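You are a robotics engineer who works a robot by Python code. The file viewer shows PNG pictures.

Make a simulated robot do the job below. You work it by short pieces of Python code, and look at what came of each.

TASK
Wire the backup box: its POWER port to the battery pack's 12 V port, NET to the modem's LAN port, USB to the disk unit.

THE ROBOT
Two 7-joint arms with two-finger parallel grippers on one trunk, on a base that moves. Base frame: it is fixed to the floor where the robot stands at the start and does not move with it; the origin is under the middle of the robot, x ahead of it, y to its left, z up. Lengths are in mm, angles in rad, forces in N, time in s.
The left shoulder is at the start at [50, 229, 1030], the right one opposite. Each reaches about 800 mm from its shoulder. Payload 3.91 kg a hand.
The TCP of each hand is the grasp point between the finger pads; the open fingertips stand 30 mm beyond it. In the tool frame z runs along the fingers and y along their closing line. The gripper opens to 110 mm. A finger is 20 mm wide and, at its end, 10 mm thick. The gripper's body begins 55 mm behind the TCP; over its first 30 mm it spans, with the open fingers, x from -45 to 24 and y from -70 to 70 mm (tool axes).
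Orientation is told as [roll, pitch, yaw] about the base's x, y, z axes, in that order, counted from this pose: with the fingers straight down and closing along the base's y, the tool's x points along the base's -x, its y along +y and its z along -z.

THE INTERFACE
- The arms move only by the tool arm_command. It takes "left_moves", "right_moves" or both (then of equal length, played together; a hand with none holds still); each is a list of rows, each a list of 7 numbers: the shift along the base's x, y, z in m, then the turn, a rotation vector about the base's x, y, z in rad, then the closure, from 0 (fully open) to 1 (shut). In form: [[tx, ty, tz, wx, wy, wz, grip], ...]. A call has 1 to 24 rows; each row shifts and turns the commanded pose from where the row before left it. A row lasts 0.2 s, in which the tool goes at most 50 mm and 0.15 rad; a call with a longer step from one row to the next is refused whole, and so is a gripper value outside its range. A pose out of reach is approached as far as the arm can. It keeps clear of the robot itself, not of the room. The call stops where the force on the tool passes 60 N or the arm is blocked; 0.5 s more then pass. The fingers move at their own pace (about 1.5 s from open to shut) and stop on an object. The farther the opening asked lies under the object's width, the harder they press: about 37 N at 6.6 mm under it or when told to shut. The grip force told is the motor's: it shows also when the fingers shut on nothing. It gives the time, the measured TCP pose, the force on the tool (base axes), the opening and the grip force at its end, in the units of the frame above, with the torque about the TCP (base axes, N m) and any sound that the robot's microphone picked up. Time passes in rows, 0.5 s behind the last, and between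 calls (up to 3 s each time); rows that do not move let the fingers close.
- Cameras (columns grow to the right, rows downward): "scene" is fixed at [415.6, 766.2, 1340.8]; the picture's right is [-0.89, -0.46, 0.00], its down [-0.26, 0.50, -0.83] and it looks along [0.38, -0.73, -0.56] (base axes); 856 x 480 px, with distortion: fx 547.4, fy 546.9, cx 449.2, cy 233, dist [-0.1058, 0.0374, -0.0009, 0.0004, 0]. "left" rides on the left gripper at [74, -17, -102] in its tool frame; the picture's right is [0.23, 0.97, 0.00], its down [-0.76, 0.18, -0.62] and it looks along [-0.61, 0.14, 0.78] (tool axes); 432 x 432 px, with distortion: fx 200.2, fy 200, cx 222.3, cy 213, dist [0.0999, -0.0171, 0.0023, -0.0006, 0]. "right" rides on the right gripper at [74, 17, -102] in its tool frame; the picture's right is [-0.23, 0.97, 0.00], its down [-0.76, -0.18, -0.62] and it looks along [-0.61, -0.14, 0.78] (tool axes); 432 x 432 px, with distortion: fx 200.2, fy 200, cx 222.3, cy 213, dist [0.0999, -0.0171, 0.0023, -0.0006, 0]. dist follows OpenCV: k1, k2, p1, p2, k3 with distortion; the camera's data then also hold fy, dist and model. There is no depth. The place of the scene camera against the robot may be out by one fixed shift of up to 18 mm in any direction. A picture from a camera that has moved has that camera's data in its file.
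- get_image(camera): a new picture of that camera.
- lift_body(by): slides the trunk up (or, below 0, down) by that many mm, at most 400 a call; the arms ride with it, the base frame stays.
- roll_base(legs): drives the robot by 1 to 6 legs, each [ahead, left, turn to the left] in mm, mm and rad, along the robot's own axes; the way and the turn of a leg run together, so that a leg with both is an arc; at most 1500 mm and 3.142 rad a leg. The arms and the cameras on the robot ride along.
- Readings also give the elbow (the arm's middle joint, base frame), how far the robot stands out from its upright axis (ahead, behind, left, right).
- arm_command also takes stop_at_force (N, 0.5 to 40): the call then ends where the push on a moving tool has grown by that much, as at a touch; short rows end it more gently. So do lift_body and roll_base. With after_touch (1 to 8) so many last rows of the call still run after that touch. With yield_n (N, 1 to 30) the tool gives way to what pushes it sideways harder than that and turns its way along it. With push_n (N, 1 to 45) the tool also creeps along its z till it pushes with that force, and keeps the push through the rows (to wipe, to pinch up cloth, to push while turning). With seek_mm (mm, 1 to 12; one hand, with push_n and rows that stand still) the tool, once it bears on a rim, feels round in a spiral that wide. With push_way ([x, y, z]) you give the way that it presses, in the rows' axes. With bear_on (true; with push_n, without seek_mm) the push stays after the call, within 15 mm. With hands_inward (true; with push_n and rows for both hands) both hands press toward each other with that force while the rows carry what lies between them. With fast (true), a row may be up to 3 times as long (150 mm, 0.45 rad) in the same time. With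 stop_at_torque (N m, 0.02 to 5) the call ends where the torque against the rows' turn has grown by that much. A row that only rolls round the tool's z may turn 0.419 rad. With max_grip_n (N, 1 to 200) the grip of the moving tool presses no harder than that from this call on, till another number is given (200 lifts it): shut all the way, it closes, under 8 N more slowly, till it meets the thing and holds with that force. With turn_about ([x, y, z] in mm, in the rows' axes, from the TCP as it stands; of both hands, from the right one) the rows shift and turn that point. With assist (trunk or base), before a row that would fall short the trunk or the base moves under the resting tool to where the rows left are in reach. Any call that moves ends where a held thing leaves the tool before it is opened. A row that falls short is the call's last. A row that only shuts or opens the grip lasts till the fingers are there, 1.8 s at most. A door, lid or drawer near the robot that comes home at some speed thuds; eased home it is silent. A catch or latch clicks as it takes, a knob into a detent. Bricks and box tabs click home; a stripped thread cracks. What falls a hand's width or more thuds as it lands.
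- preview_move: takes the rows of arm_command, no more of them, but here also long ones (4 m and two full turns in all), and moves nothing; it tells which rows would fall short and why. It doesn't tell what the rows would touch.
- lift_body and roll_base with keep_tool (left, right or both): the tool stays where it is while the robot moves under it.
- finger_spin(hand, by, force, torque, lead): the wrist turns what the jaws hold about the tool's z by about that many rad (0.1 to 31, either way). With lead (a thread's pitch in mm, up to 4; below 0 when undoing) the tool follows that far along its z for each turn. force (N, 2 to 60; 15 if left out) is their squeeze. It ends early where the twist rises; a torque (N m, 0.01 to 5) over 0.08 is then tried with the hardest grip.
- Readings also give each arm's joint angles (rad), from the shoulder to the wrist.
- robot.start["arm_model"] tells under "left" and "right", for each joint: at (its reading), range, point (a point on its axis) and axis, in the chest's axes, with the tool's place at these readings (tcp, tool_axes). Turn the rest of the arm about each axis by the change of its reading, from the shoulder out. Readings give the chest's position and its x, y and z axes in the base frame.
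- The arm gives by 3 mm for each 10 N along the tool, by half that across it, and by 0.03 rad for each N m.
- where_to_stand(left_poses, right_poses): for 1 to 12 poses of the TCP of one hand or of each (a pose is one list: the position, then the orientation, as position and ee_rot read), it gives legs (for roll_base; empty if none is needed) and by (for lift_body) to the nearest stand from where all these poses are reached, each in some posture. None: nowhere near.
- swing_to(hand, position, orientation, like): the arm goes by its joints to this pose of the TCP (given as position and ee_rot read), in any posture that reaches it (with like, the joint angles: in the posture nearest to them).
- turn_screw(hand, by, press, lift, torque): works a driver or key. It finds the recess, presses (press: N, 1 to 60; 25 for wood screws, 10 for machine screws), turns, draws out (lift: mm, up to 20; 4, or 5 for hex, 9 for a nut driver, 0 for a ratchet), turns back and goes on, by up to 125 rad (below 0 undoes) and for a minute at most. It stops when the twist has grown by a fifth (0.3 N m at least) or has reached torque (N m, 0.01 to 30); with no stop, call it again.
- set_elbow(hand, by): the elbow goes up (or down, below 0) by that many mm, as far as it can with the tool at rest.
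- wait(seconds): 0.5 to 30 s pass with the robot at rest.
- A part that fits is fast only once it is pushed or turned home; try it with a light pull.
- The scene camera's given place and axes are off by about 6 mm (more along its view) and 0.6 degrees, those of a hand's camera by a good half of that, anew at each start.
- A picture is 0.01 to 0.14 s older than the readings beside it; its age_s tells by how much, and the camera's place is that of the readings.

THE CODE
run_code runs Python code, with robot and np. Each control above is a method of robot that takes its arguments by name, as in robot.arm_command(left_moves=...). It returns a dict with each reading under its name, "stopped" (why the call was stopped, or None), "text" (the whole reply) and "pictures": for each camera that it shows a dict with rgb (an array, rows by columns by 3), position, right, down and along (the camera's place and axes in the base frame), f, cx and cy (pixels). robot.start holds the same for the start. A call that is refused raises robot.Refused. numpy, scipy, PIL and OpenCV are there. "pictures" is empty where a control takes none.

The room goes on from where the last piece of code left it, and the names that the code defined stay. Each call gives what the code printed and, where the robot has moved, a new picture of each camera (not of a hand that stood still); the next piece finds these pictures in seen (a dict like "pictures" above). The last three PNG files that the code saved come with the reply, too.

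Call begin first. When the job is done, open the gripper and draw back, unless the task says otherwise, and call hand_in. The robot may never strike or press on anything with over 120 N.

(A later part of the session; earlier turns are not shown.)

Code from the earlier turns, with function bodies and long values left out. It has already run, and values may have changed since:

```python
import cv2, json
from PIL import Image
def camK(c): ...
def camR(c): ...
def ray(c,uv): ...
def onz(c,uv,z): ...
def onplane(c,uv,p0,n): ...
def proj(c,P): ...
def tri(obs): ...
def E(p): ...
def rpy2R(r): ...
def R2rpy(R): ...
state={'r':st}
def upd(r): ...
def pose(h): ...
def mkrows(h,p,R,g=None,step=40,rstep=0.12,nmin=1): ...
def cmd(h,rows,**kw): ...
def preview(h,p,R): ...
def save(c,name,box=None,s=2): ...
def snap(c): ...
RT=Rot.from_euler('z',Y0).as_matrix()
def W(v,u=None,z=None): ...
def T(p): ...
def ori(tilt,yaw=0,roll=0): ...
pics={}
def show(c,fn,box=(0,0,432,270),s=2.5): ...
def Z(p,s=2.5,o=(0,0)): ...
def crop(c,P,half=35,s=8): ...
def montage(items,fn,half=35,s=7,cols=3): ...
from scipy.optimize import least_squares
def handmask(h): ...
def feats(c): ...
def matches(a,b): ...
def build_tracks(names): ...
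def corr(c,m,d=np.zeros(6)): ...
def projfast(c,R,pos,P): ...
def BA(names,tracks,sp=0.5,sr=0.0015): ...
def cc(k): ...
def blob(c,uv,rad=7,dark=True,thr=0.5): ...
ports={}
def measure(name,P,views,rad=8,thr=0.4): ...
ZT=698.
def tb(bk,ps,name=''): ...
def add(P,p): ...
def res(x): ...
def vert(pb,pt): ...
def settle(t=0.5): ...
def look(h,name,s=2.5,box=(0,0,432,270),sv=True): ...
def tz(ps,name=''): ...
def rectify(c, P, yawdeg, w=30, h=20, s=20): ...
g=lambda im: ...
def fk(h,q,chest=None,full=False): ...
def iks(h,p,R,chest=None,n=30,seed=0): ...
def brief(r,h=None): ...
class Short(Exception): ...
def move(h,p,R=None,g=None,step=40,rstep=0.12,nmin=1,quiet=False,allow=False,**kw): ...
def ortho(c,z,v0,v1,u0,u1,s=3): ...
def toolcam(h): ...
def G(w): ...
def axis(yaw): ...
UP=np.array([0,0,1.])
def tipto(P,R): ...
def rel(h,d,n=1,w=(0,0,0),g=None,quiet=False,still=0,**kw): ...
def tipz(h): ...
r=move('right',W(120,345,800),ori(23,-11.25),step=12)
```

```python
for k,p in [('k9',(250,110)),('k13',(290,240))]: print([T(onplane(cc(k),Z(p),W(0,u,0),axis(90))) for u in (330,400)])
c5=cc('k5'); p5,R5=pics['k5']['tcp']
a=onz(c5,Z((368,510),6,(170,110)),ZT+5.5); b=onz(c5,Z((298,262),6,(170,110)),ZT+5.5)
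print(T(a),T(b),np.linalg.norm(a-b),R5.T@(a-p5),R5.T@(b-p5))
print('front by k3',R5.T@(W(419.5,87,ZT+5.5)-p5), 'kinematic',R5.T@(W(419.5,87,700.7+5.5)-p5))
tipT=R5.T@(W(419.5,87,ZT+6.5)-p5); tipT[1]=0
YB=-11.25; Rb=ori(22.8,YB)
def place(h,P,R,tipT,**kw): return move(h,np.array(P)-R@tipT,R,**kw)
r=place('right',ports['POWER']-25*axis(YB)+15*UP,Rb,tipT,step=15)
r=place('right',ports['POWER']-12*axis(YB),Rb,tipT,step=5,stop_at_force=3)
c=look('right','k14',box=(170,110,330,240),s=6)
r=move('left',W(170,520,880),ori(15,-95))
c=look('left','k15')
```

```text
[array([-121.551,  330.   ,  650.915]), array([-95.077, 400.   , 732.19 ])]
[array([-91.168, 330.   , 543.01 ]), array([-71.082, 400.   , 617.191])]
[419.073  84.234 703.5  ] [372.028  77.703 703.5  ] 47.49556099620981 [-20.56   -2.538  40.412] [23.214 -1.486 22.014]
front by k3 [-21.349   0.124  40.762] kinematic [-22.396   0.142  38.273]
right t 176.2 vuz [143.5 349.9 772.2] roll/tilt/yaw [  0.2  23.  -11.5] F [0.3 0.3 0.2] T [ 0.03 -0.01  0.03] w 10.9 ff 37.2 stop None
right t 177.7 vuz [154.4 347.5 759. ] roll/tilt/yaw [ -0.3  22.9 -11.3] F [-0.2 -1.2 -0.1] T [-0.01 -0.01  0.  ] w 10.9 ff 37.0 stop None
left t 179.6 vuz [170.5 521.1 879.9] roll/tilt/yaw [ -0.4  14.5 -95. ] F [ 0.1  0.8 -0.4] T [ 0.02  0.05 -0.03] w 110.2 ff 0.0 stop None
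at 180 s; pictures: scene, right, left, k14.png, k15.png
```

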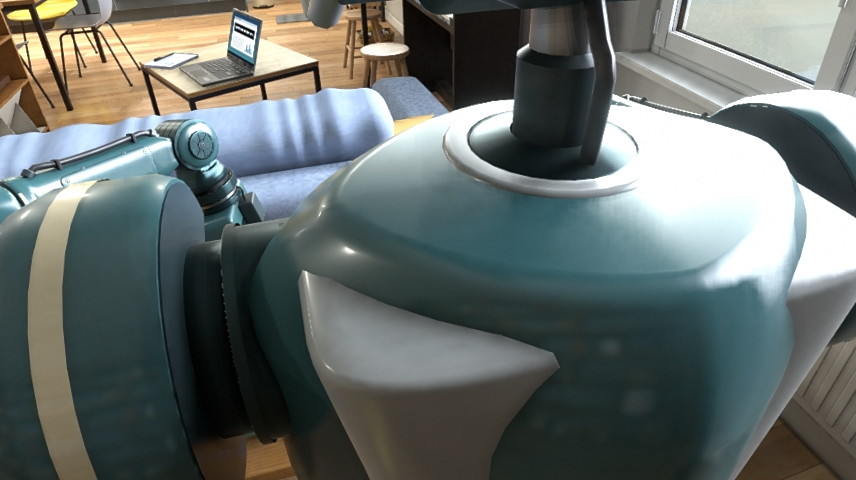

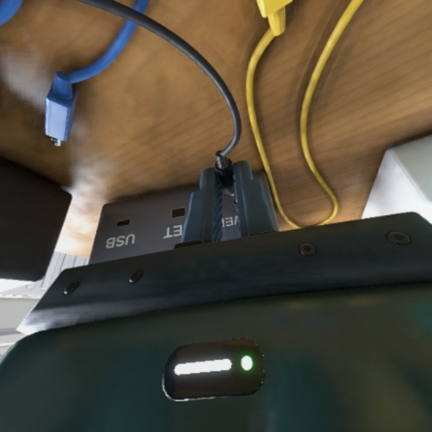

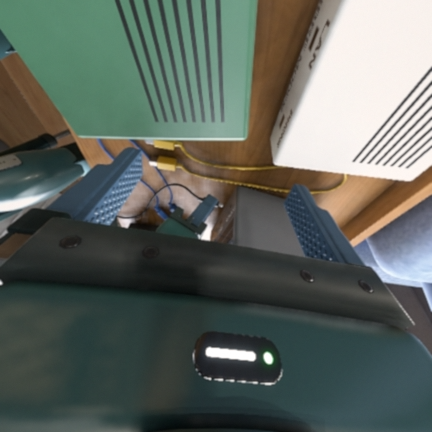

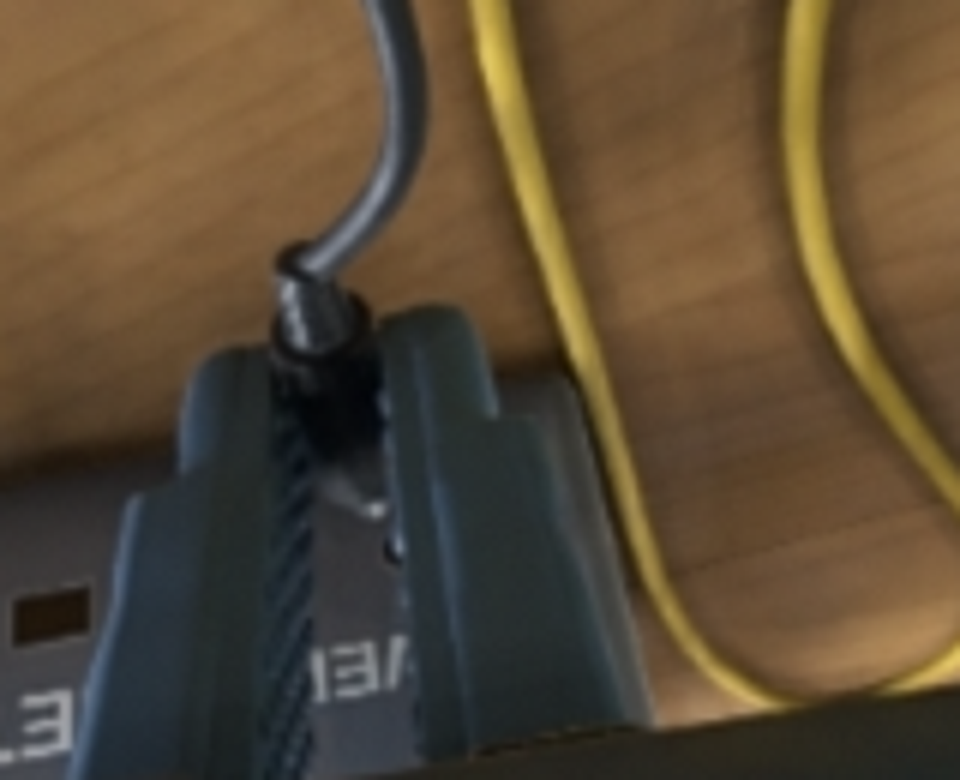

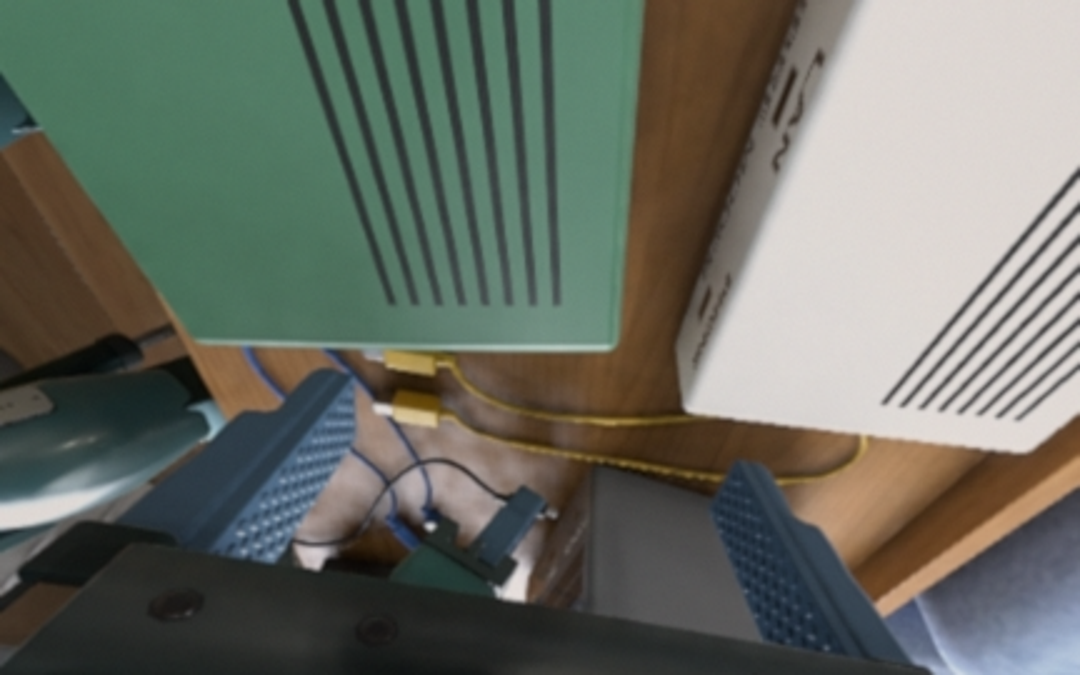

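```python
def circ(P,a,rad,n=40):
    e1=np.cross(a,UP);e1/=np.linalg.norm(e1);e2=np.cross(e1,a); t=np.linspace(0,2*np.pi,n)
    return P+rad*(np.cos(t)[:,None]*e1+np.sin(t)[:,None]*e2)
def rect(P,a,w,h):
    e1=np.cross(a,UP);e1/=np.linalg.norm(e1);e2=np.cross(e1,a)
    return np.array([P+e1*w/2*i+e2*h/2*j for i,j in [(1,1),(-1,1),(-1,-1),(1,-1),(1,1)]])
def overlay(c,polys,box,s,fn=None,gam=0.6):
    im=c['rgb'][box[1]:box[3],box[0]:box[2]]
    im=np.array(Image.fromarray(im).resize((im.shape[1]*s,im.shape[0]*s),Image.BICUBIC)); im=(255*(im/255.)**gam).astype(np.uint8).copy()
    for P,col in polys:
        uv=(proj(c,P)-box[:2]+.5)*s-.5; cv2.polylines(im,[np.round(uv*16).astype(np.int32)],False,col,1,cv2.LINE_AA,4)
    if fn: Image.fromarray(im).save(fn)
    return im
def barrel(tip,a): return [(circ(tip,a,2.5),(255,0,0)),(circ(tip-9.5*a,a,5.5),(255,255,0)),(circ(tip-37.5*a,a,5.5),(255,255,0)),(circ(tip-47.5*a,a,3),(255,0,0))]
def refine(c,obs,sp=1.0,sr=0.002):
    sd=np.array([sp]*3+[sr]*3)
    f=lambda x:np.r_[((proj(corr(c,x*sd),[P for P,_ in obs])-np.array([uv for _,uv in obs]))/0.15).ravel(),x]
    s=least_squares(f,np.zeros(6)); return corr(c,s.x*sd)
a5=axis(9); tip5=W(419.0,84.6,703.5)
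tipC=camR(c5).T@(tip5-c5['position']); axC=camR(c5).T@a5
def inhand(c,tipC=None,axC=None):
    return c['position']+camR(c)@tipC, camR(c)@axC
c=cc('k14'); obs=[(ports[n],blob(c,proj(c,ports[n])[0],10,thr=.5)) for n in ('USB','NET')]
print([np.round(np.array(uv)-proj(c,P)[0],2) for P,uv in obs]); c2=refine(c,obs); print(c2['position']-c['position'])
t,a=inhand(c2,tipC,axC)
def inport(t,n,yaw): 
    d=t-ports[n]; return np.array([d@axis(yaw),d@axis(yaw+90),d[2]])
print('tip rel port (along,left,up)',inport(t,'POWER',YB),RT.T@a)
bx=(200,140,260,220)
i1=overlay(cc('k6'),barrel(*inhand(cc('k6'),tipC,axC)),bx,12)
i2=overlay(c2,barrel(t,a)+[(circ(ports['POWER'],axis(YB),2.9),(0,255,0))],bx,12)
Image.fromarray(np.hstack([i1,i2])).save('a.png')
overlay(cc('k15'),barrel(t,a)+[(circ(ports['POWER'],axis(YB),2.9),(0,255,0))],(190,180,250,225),16,'b.png')
```

```text
[array([ 0.35, -0.61]), array([-0.73, -0.37])]
[0.265 2.035 1.422]
tip rel port (along,left,up) [-13.547  -2.064   1.201] [ 0.98  -0.201  0.004]
at 180 s; pictures: a.png, b.png
```

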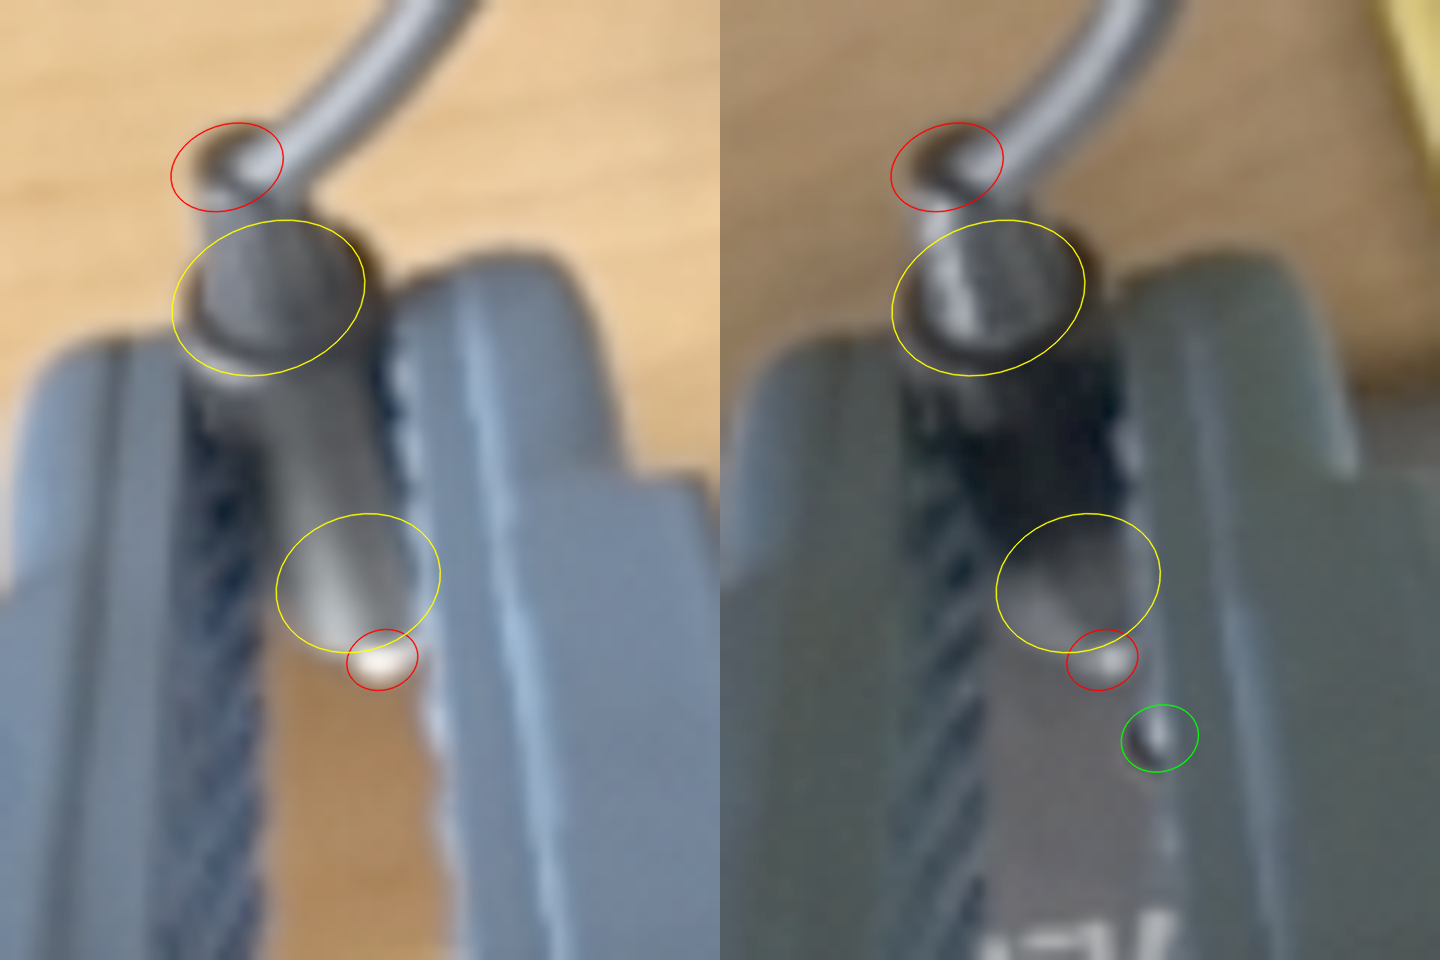

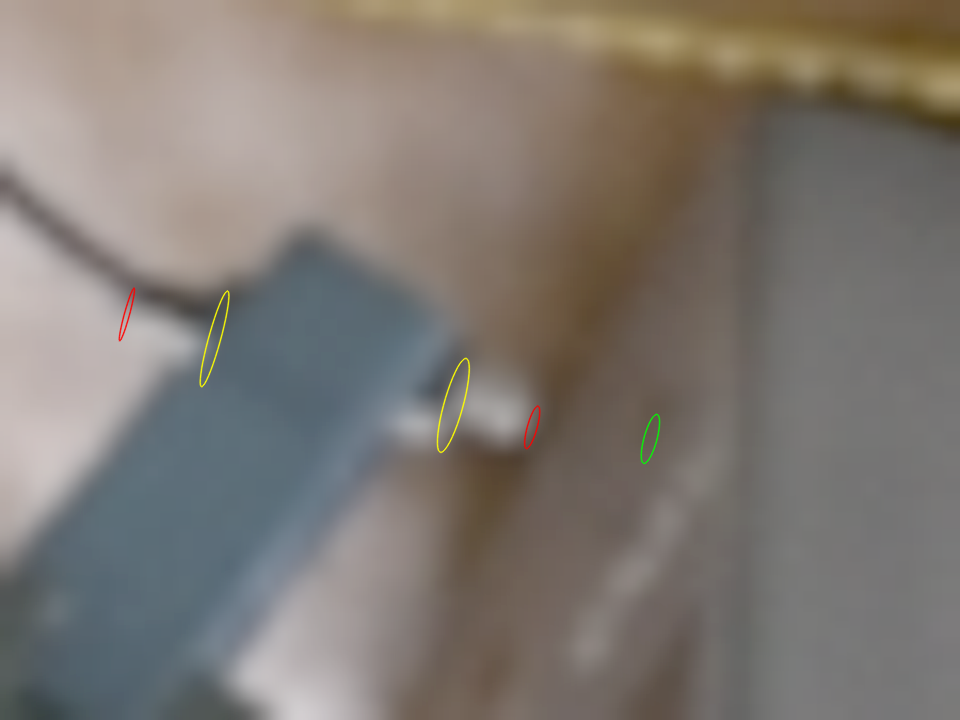

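```python
tip5=W(419.0,84.8,703.5); tipC=camR(c5).T@(tip5-c5['position']); axC=camR(c5).T@axis(8.3)
def pv(al,le,up,yaw): return al*axis(yaw)+le*axis(yaw+90)+up*UP
def fport(r,h,yaw):
    F=np.array(r[h+'_force']); return np.round([F@axis(yaw),F@axis(yaw+90),F[2]],1)
r=rel('right',pv(9,1.8,-0.6,YB),n=5,stop_at_force=3)
def chk(name,refs=('USB','NET'),port='POWER',yaw=YB,h='right',model=barrel,bx=(200,140,260,220)):
    look(h,name,sv=False); c=cc(name); obs=[(ports[n],blob(c,proj(c,ports[n])[0],11,thr=.5)) for n in refs]
    c2=refine(c,obs) if refs else c
    t,a=inhand(c2,tipC,axC); t0,_=inhand(c,tipC,axC)
    print(name,'resid',[np.round(np.array(uv)-proj(c,P)[0],2) for P,uv in obs],'tip rel',inport(t,port,yaw),'unrefined',inport(t0,port,yaw))
    return overlay(c2,model(t,a)+[(circ(ports[port],axis(yaw),2.9),(0,255,0))],bx,12,name+'.png')
chk('k16')
```

```text
right t 181.6 vuz [165.4 345.8 759.6] roll/tilt/yaw [ -0.5  23.  -11.4] F [ 0.2 -0.5  0.9] T [ 0.02  0.02 -0.03] w 10.9 ff 36.9 stop None
k16 resid [array([ 0.42, -1.18]), array([-0.01, -1.1 ])] tip rel [-3.786 -1.048 -0.22 ] unrefined [-3.558 -1.15  -1.478]
at 182 s; pictures: scene, right, k16.png
```

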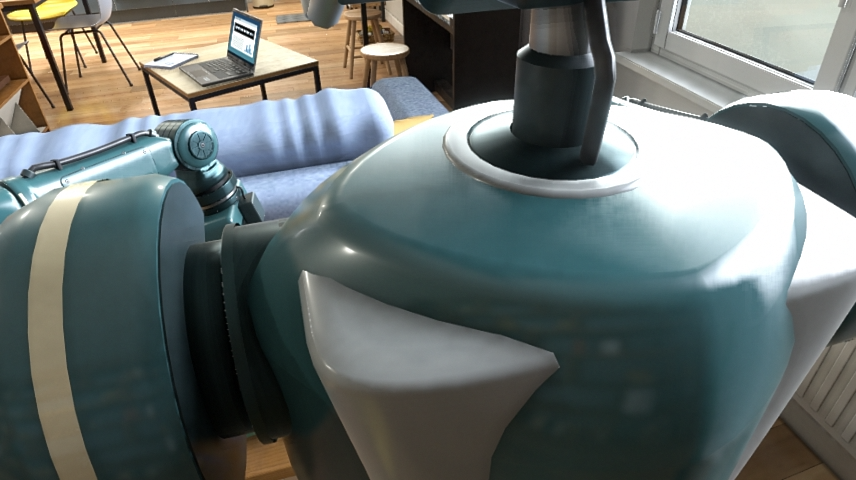

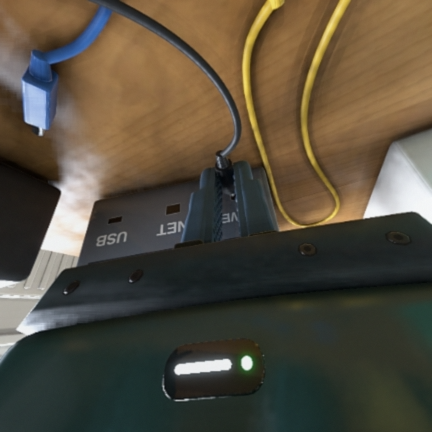

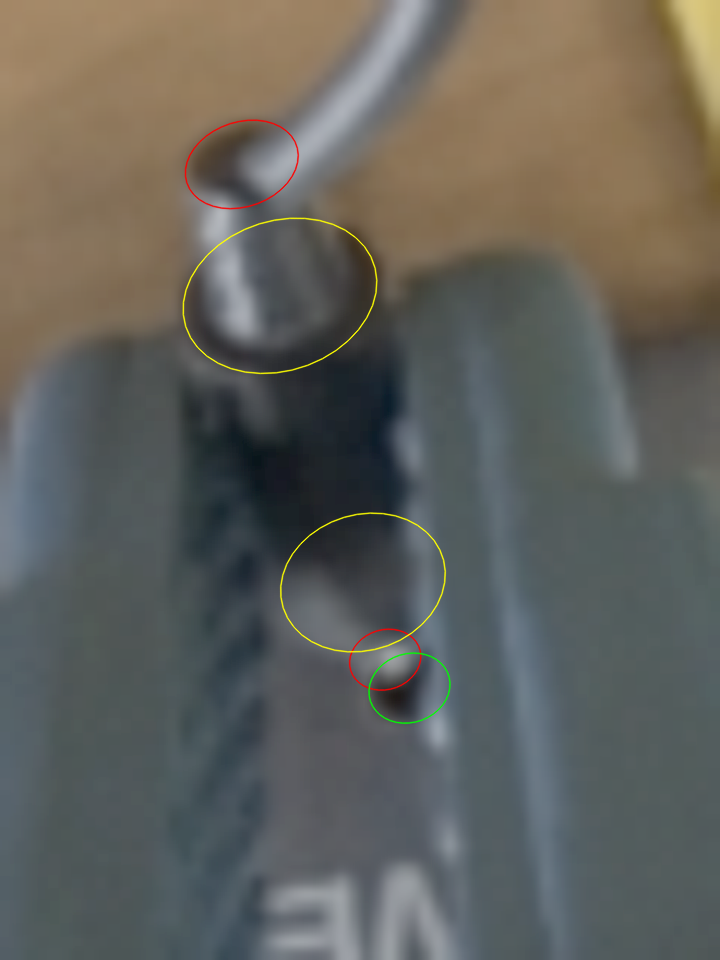

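```python
r=rel('right',pv(1,1.0,0,YB),n=2)
p0=pose('right')[0]
r=rel('right',pv(12,0,0,YB),n=16,stop_at_force=3); print(fport(r,'right',YB),(pose('right')[0]-p0)@axis(YB))
chk('k17'); print(fport(state['r'],'right',YB))
```

```text
right t 182.6 vuz [165.9 348.9 759.2] roll/tilt/yaw [ -0.5  23.  -11.3] F [0.4 0.1 0.2] T [-0.02 -0.01  0.  ] w 10.9 ff 37.4 stop None
right t 185.0 vuz [171.6 346.6 758. ] roll/tilt/yaw [ -0.5  23.  -11.3] F [ 0.1 -0.8 -0.8] T [-0.01  0.03 -0.02] w 10.9 ff 36.8 stop stopped in row 10 (right hand): the force on the tool changed by as much as was asked; the commanded pose now lies on the row's line, as far along as the tool got
   !! stopped in row 10 (right hand): the force on the tool changed by as much as was asked; the commanded pose now lies on the row's line, as far along as the tool got
[ 0.2 -0.7 -0.8] 6.072745349371554
k17 resid [array([0.56, 0.53]), array([0.17, 0.68])] tip rel [ 2.279 -0.178  0.121] unrefined [ 3.194 -0.424  0.189]
[-0.4 -1.2 -0.2]
at 186 s; pictures: scene, right, k17.png
```

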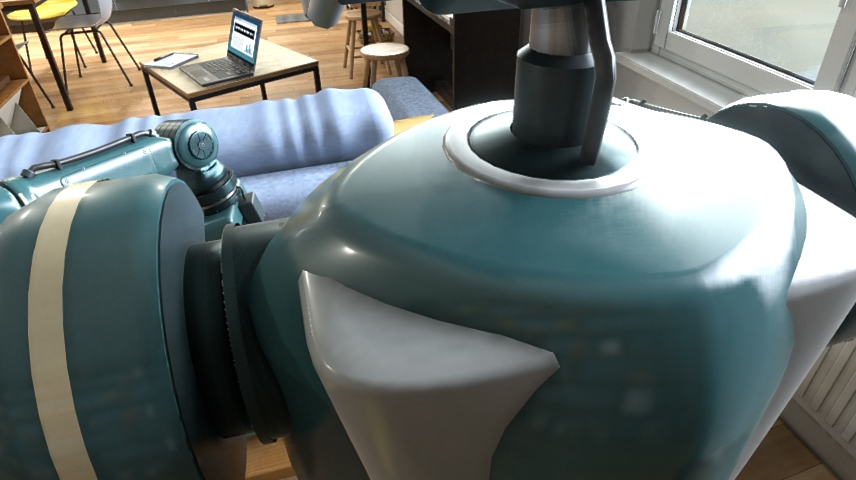

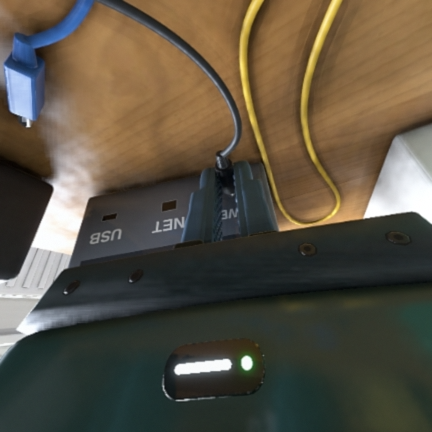

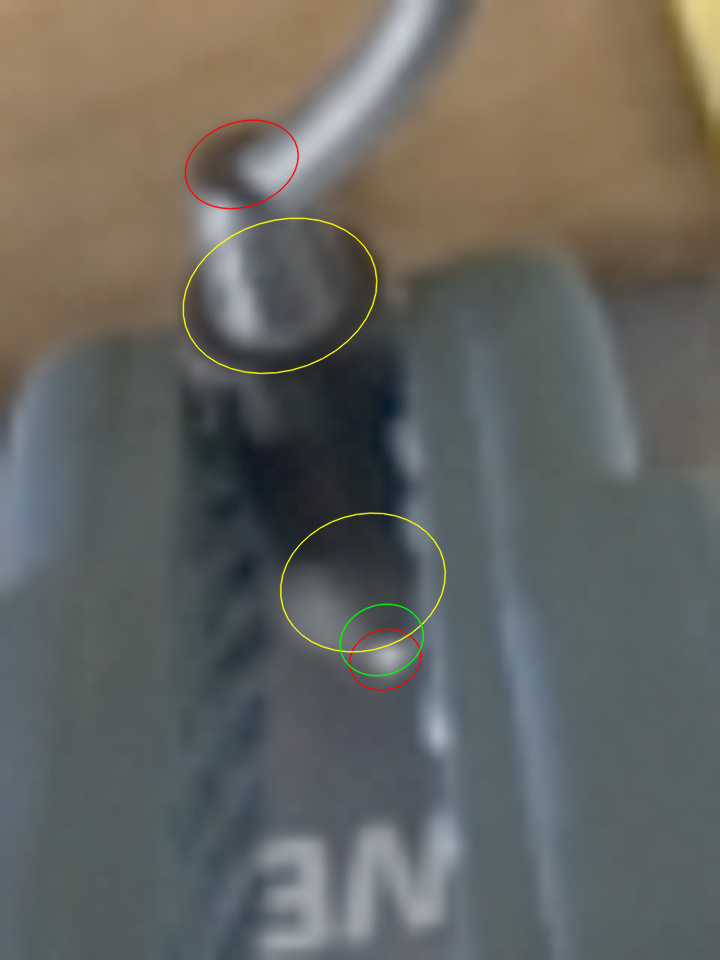

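```python
def pushsteps(h,yaw,n,d=1.0,fmax=12,ref=None):
    ref=pose(h)[0] if ref is None else ref
    for i in range(n):
        r=rel(h,pv(d,0,0,yaw),still=3,quiet=True); f=fport(r,h,yaw); q=pose(h)[0]-ref
        extra=[l for l in r['text'].split('\n') if not l.startswith(('time','left_','right_','trunk travel','robot x','stands out','chest ','left joints allow','right joints allow'))]
        print(i,'d',np.round([q@axis(yaw),q@axis(yaw+90),q[2]],1),'F',f,'T',np.round([np.array(r[h+'_ft_torque'])@x for x in (axis(yaw),axis(yaw+90),UP)],2),extra)
        if np.linalg.norm(f)>fmax or r['stopped']: break
pushsteps('right',YB,5,fmax=6)
chk('k18')
```

```text
0 d [0.2 0.1 0.1] F [-2.3 -2.4  1.5] T [-0.07  0.04 -0.11] []
1 d [-1.  -1.1  1.9] F [-2.7 -2.4  1.2] T [-0.03  0.06 -0.07] []
2 d [-0.6 -1.1  1.9] F [-3.6 -2.9  0.6] T [-0.05  0.08 -0.14] []
3 d [ 0.2 -0.2  0.7] F [-6.  -2.9  1.8] T [-0.1   0.12 -0.11] []
k18 resid [array([-0.31,  0.37]), array([-0.68,  0.42])] tip rel [ 3.955 -0.404 -0.168] unrefined [ 4.551 -1.248 -0.298]
at 190 s; pictures: scene, k18.png
```

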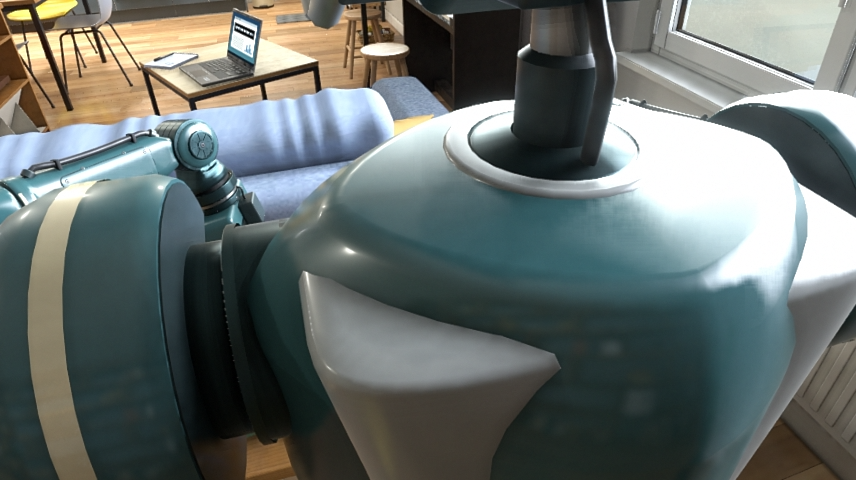

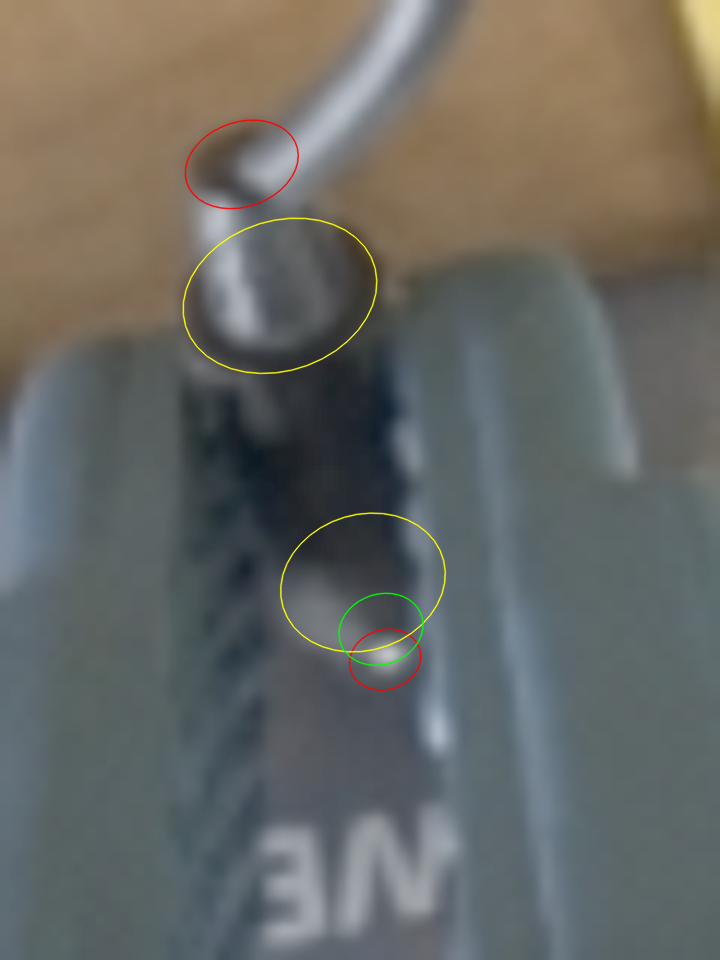

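```python
def pushin(h,yaw,n,d=1.0,fmax=12,k=0.25,ref=None):
    ref=pose(h)[0] if ref is None else ref; f=fport(state['r'],h,yaw)
    for i in range(n):
        dl=np.clip(k*f[1],-.7,.7) if abs(f[1])>0.9 else 0; du=np.clip(k*f[2],-.7,.7) if abs(f[2])>0.9 else 0
        r=rel(h,pv(d,dl,du,yaw),still=4,quiet=True); f=fport(r,h,yaw); q=pose(h)[0]-ref
        extra=[l for l in r['text'].split('\n') if not l.startswith(('time','left_','right_','trunk travel','robot x','stands out','chest ','left joints allow','right joints allow'))]
        print(i,'d',np.round([q@axis(yaw),q@axis(yaw+90),q[2]],1),'F',f,'T',np.round([np.array(r[h+'_ft_torque'])@x for x in (axis(yaw),axis(yaw+90),UP)],2),extra)
        if np.linalg.norm(f)>fmax or r['stopped']: break
pushin('right',YB,2,d=0)
pushin('right',YB,6,d=1.0,fmax=10)
chk('k19')
```

```text
0 d [0. 0. 0.] F [-4.7 -2.5  2. ] T [-0.08  0.13 -0.11] []
1 d [ 0.2 -0.2  0.1] F [-3.6 -1.2 -0.6] T [-0.01  0.21 -0.04] []
0 d [ 0.6 -0.2  0.1] F [-6.1 -0.4 -0.9] T [-0.01  0.2  -0.02] []
1 d [ 0.8 -0.2  0.2] F [-5.8 -1.7 -0.9] T [-0.03  0.19 -0.01] []
2 d [ 3.1 -0.8  0.2] F [-7.7 -1.7 -0.5] T [-0.03  0.22 -0.06] []
3 d [ 3.1 -1.   0.2] F [-7.5  1.  -1.2] T [-0.02  0.18  0.  ] []
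4 d [ 3.4 -1.   0.2] F [-8.8  0.6  1.9] T [-0.02  0.19 -0.01] []
5 d [ 2.9 -0.4  0. ] F [-9.9 -2.  -0.6] T [-0.06  0.28 -0.04] []
k19 resid [array([2.46, 1.32]), array([1.9 , 1.46])] tip rel [ 6.253 -0.422 -0.306] unrefined [7.954 0.462 0.24 ]
at 199 s; pictures: scene, k19.png
```

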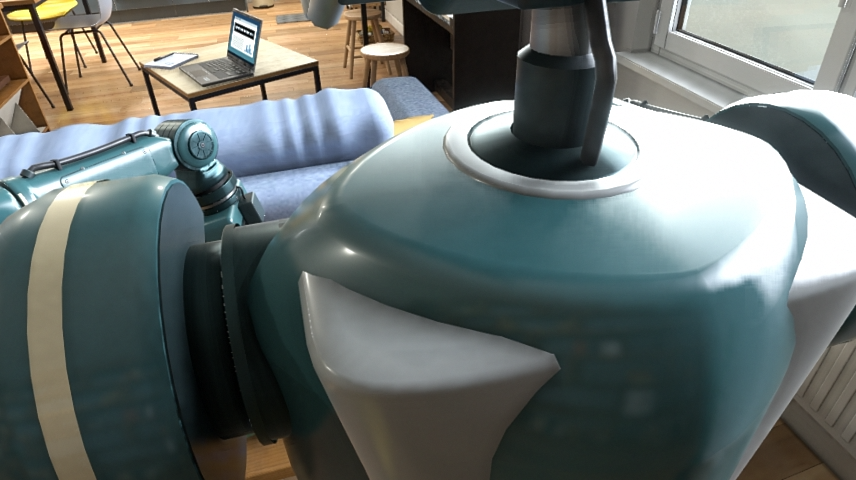

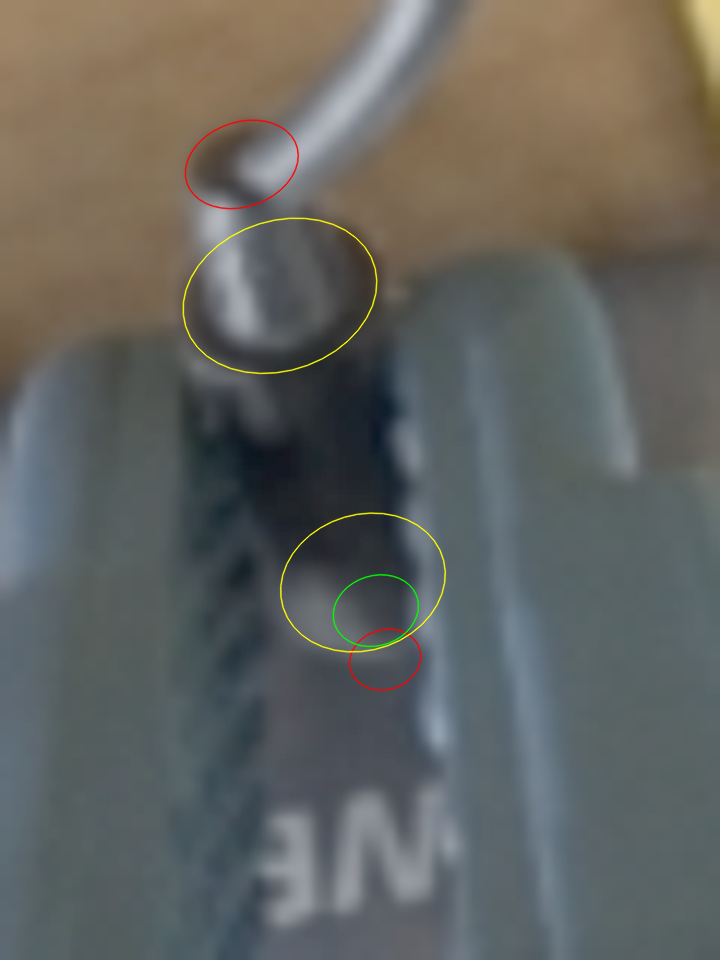

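```python
look('left','k20',sv=False)
pushin('right',YB,6,d=1.0,fmax=17)
chk('k21'); look('left','k22',sv=False)
bx=(170,165,300,245)
Image.fromarray(np.vstack([overlay(cc(k),[],bx,6) for k in ('k15','k20','k22')])).save('a.png')
```

```text
0 d [ 0.  -0.1  0. ] F [-9.4  0.3 -1.1] T [-0.02  0.27 -0.01] []
1 d [ 0.3 -0.2  0. ] F [-11.6  -0.4  -0.5] T [-0.05  0.34 -0.01] []
2 d [ 3.3 -0.4  0.8] F [-8.8 -1.2  0.9] T [-0.06  0.21 -0.04] ['heard: snap']
3 d [ 3.6 -0.2  0.7] F [-9.7  0.7 -0.9] T [-0.03  0.27  0.01] []
4 d [ 3.9 -0.2  0.7] F [-9.5 -0.7 -0.2] T [-0.01  0.26 -0.01] []
5 d [ 3.9 -0.2  0.7] F [-12.9  -1.3   0.1] T [ 0.    0.32 -0.01] []
k21 resid [array([ 1.94, -0.36]), array([ 1.31, -0.25])] tip rel [10.527 -0.259 -0.175] unrefined [11.497  0.366 -0.909]
at 207 s; pictures: scene, right, k21.png, a.png
```

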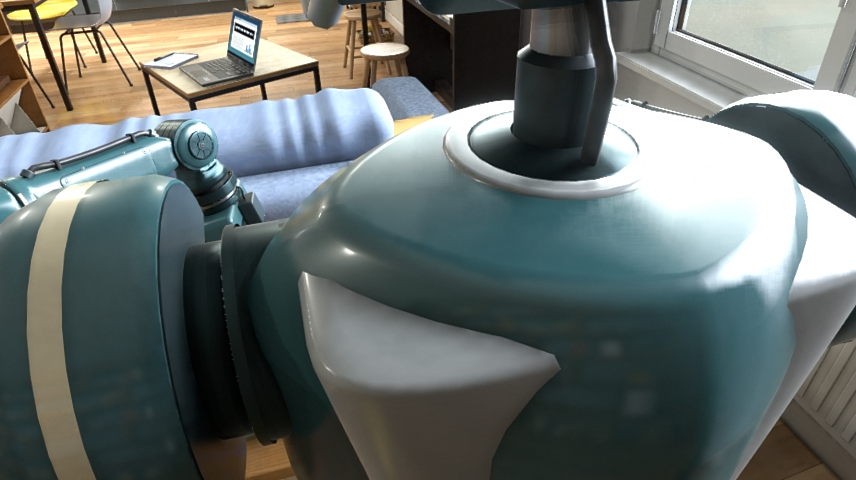

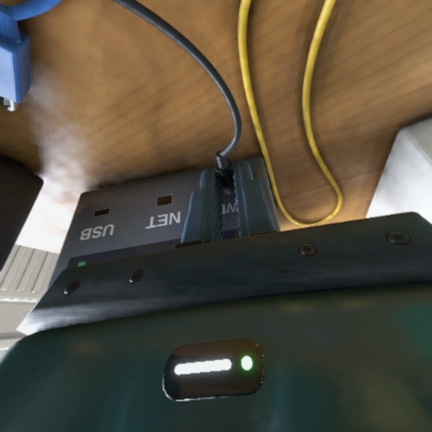

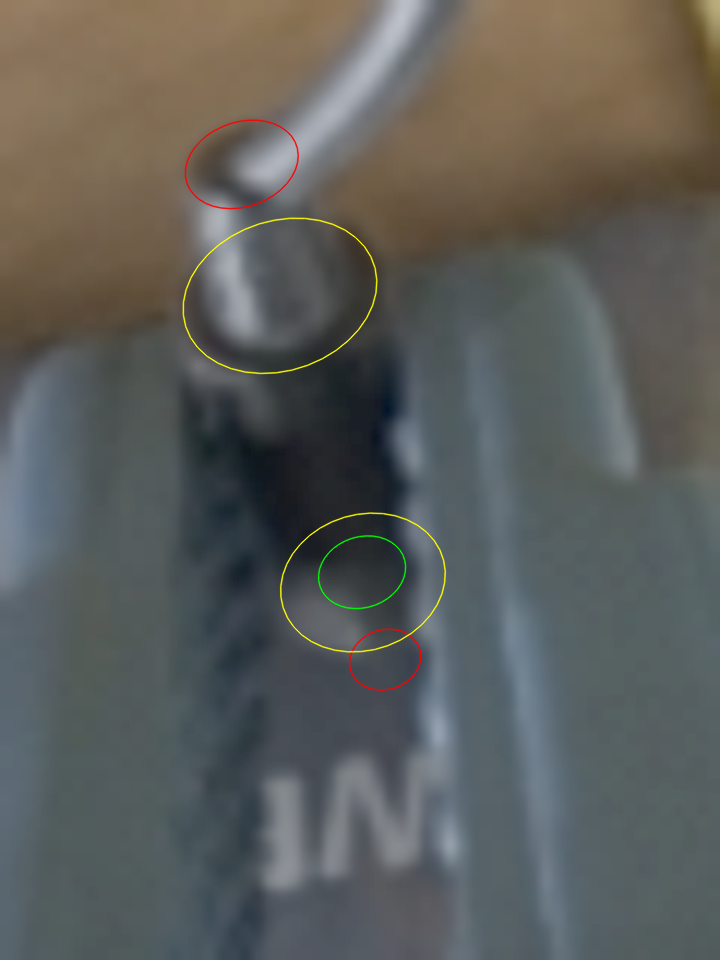

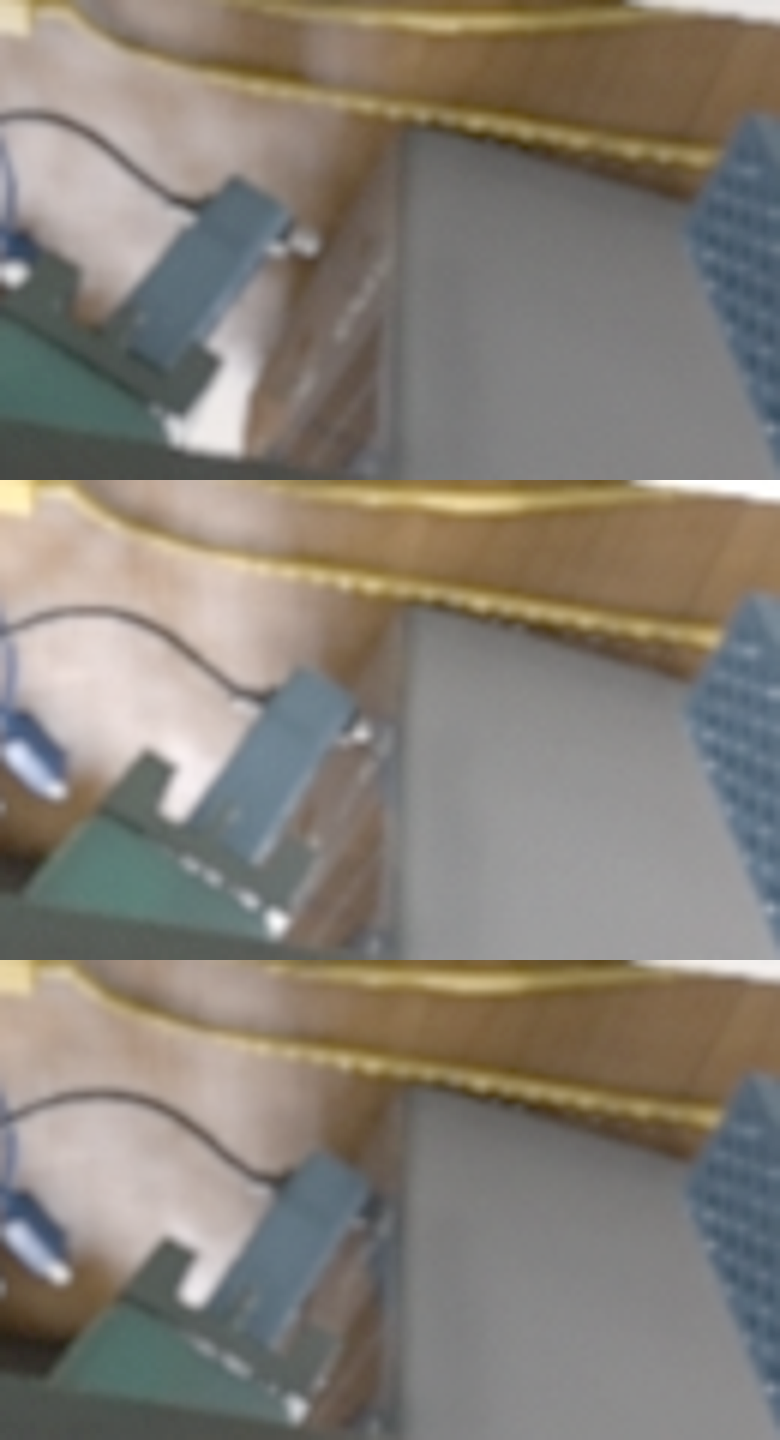

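```python
def toforce(h,yaw,ft,n=14,dmax=1.5,k=0.25,tol=0.7):
    ref=pose(h)[0]; f=fport(settle(),h,yaw); log=[]
    for i in range(n):
        e=f[0]-ft
        if abs(e)<tol: break
        dl=np.clip(k*f[1],-.7,.7) if abs(f[1])>0.9 else 0; du=np.clip(k*f[2],-.7,.7) if abs(f[2])>0.9 else 0
        r=rel(h,pv(np.clip(0.4*e,-dmax,dmax),dl,du,yaw),still=4,quiet=True); f=fport(r,h,yaw); q=pose(h)[0]-ref
        log.append((round(float(q@axis(yaw)),1),f.tolist())+(('SOUND',[l for l in r['text'].split('\n') if 'heard' in l]) if 'heard' in r['text'] else ()))
    print(log)
toforce('right',YB,2.5); chk('k23')
toforce('right',YB,-5); toforce('right',YB,0); chk('k24')
```

```text
[(0.0, [-10.5, 0.4, -1.4]), (-0.1, [-7.1, -0.8, -1.8]), (-0.2, [-6.4, -0.2, 0.0]), (-0.3, [-1.6, 2.3, -0.3]), (-0.4, [0.9, 2.6, -1.1]), (-0.4, [1.1, 2.2, 0.5]), (1.2, [2.3, 3.4, -0.7])]
k23 resid [array([ 1.46, -0.57]), array([ 0.57, -0.39])] tip rel [10.666 -0.385 -0.12 ] unrefined [11.865 -0.479 -1.262]
[(0.1, [0.5, -0.2, 0.2]), (0.2, [-2.6, -0.3, 1.3]), (0.3, [-5.1, -1.9, 1.4])]
[(-0.1, [-3.0, 0.4, 0.2]), (-0.2, [-0.1, 0.4, -1.4])]
k24 resid [array([-2.06,  1.39]), array([-2.03,  1.38])] tip rel [10.307 -0.166  0.063] unrefined [10.471 -1.914  0.899]
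at 223 s; pictures: scene, k23.png, k24.png
```

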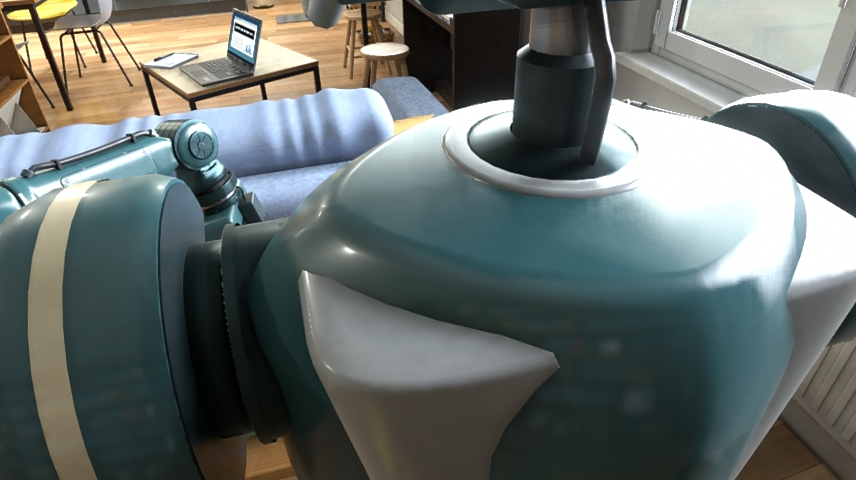

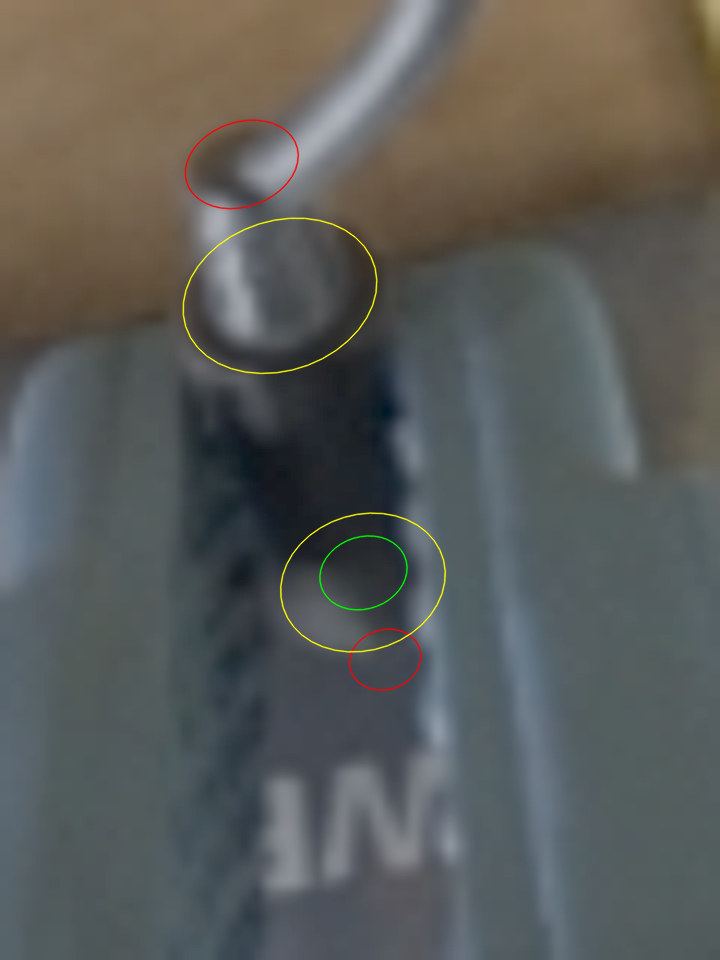

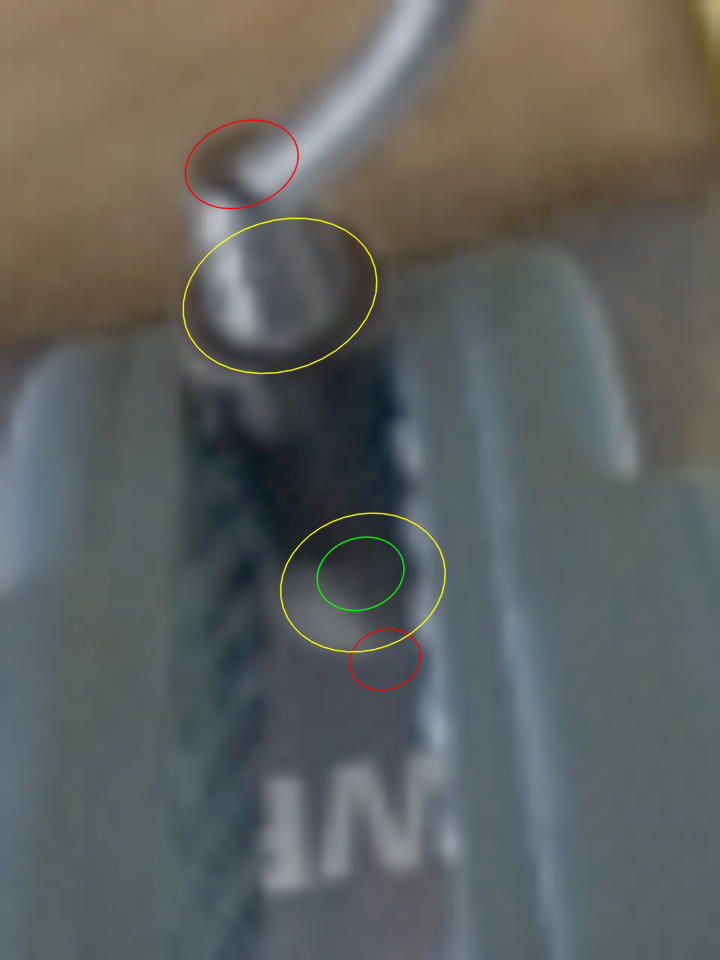

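```python
r=rel('right',[0,0,0],g=G(28),still=2)
r=rel('right',pv(-15,0,35,YB),n=5,stop_at_force=4)
r=rel('right',pv(-20,0,25,YB),n=2)
c=look('right','k25')
r=move('left',W(120,620,980),ori(10,-40))
r=move('right',W(40,330,870),ori(0,0),g=0)
c=look('right','k26')
Image.fromarray(ortho(cc('k26'),ZT+4,-80,240,160,520,3)).save('a.png')
```

```text
right t 223.7 vuz [179.9 344.1 758. ] roll/tilt/yaw [ -0.5  22.9 -11.1] F [ 0.1 -0.3 -0.5] T [-0.02  0.01 -0.02] w 28.1 ff 0.0 stop None
right t 225.6 vuz [164.9 346.2 795.4] roll/tilt/yaw [ -0.5  22.9 -11.1] F [-0.3 -0.4 -0.3] T [-0.03  0.01  0.02] w 28.1 ff 0.0 stop None
right t 226.5 vuz [144.7 349.5 820.1] roll/tilt/yaw [ -0.3  22.9 -11.1] F [0.2 1.1 0.1] T [-0.02 -0.02  0.01] w 28.1 ff 0.1 stop None
left t 229.2 vuz [121.6 620.9 981.3] roll/tilt/yaw [ -0.1  10.  -39.9] F [-0.1  0.4 -0.4] T [0.01 0.01 0.  ] w 110.2 ff 0.0 stop None
right t 230.5 vuz [ 40.7 331.2 868.7] roll/tilt/yaw [-0.1 -0.  -0.2] F [ 0.8 -0.4 -0.2] T [-0.01  0.03  0.02] w 109.8 ff 0.0 stop None
at 231 s; pictures: scene, right, left, k25.png, k26.png, a.png
```

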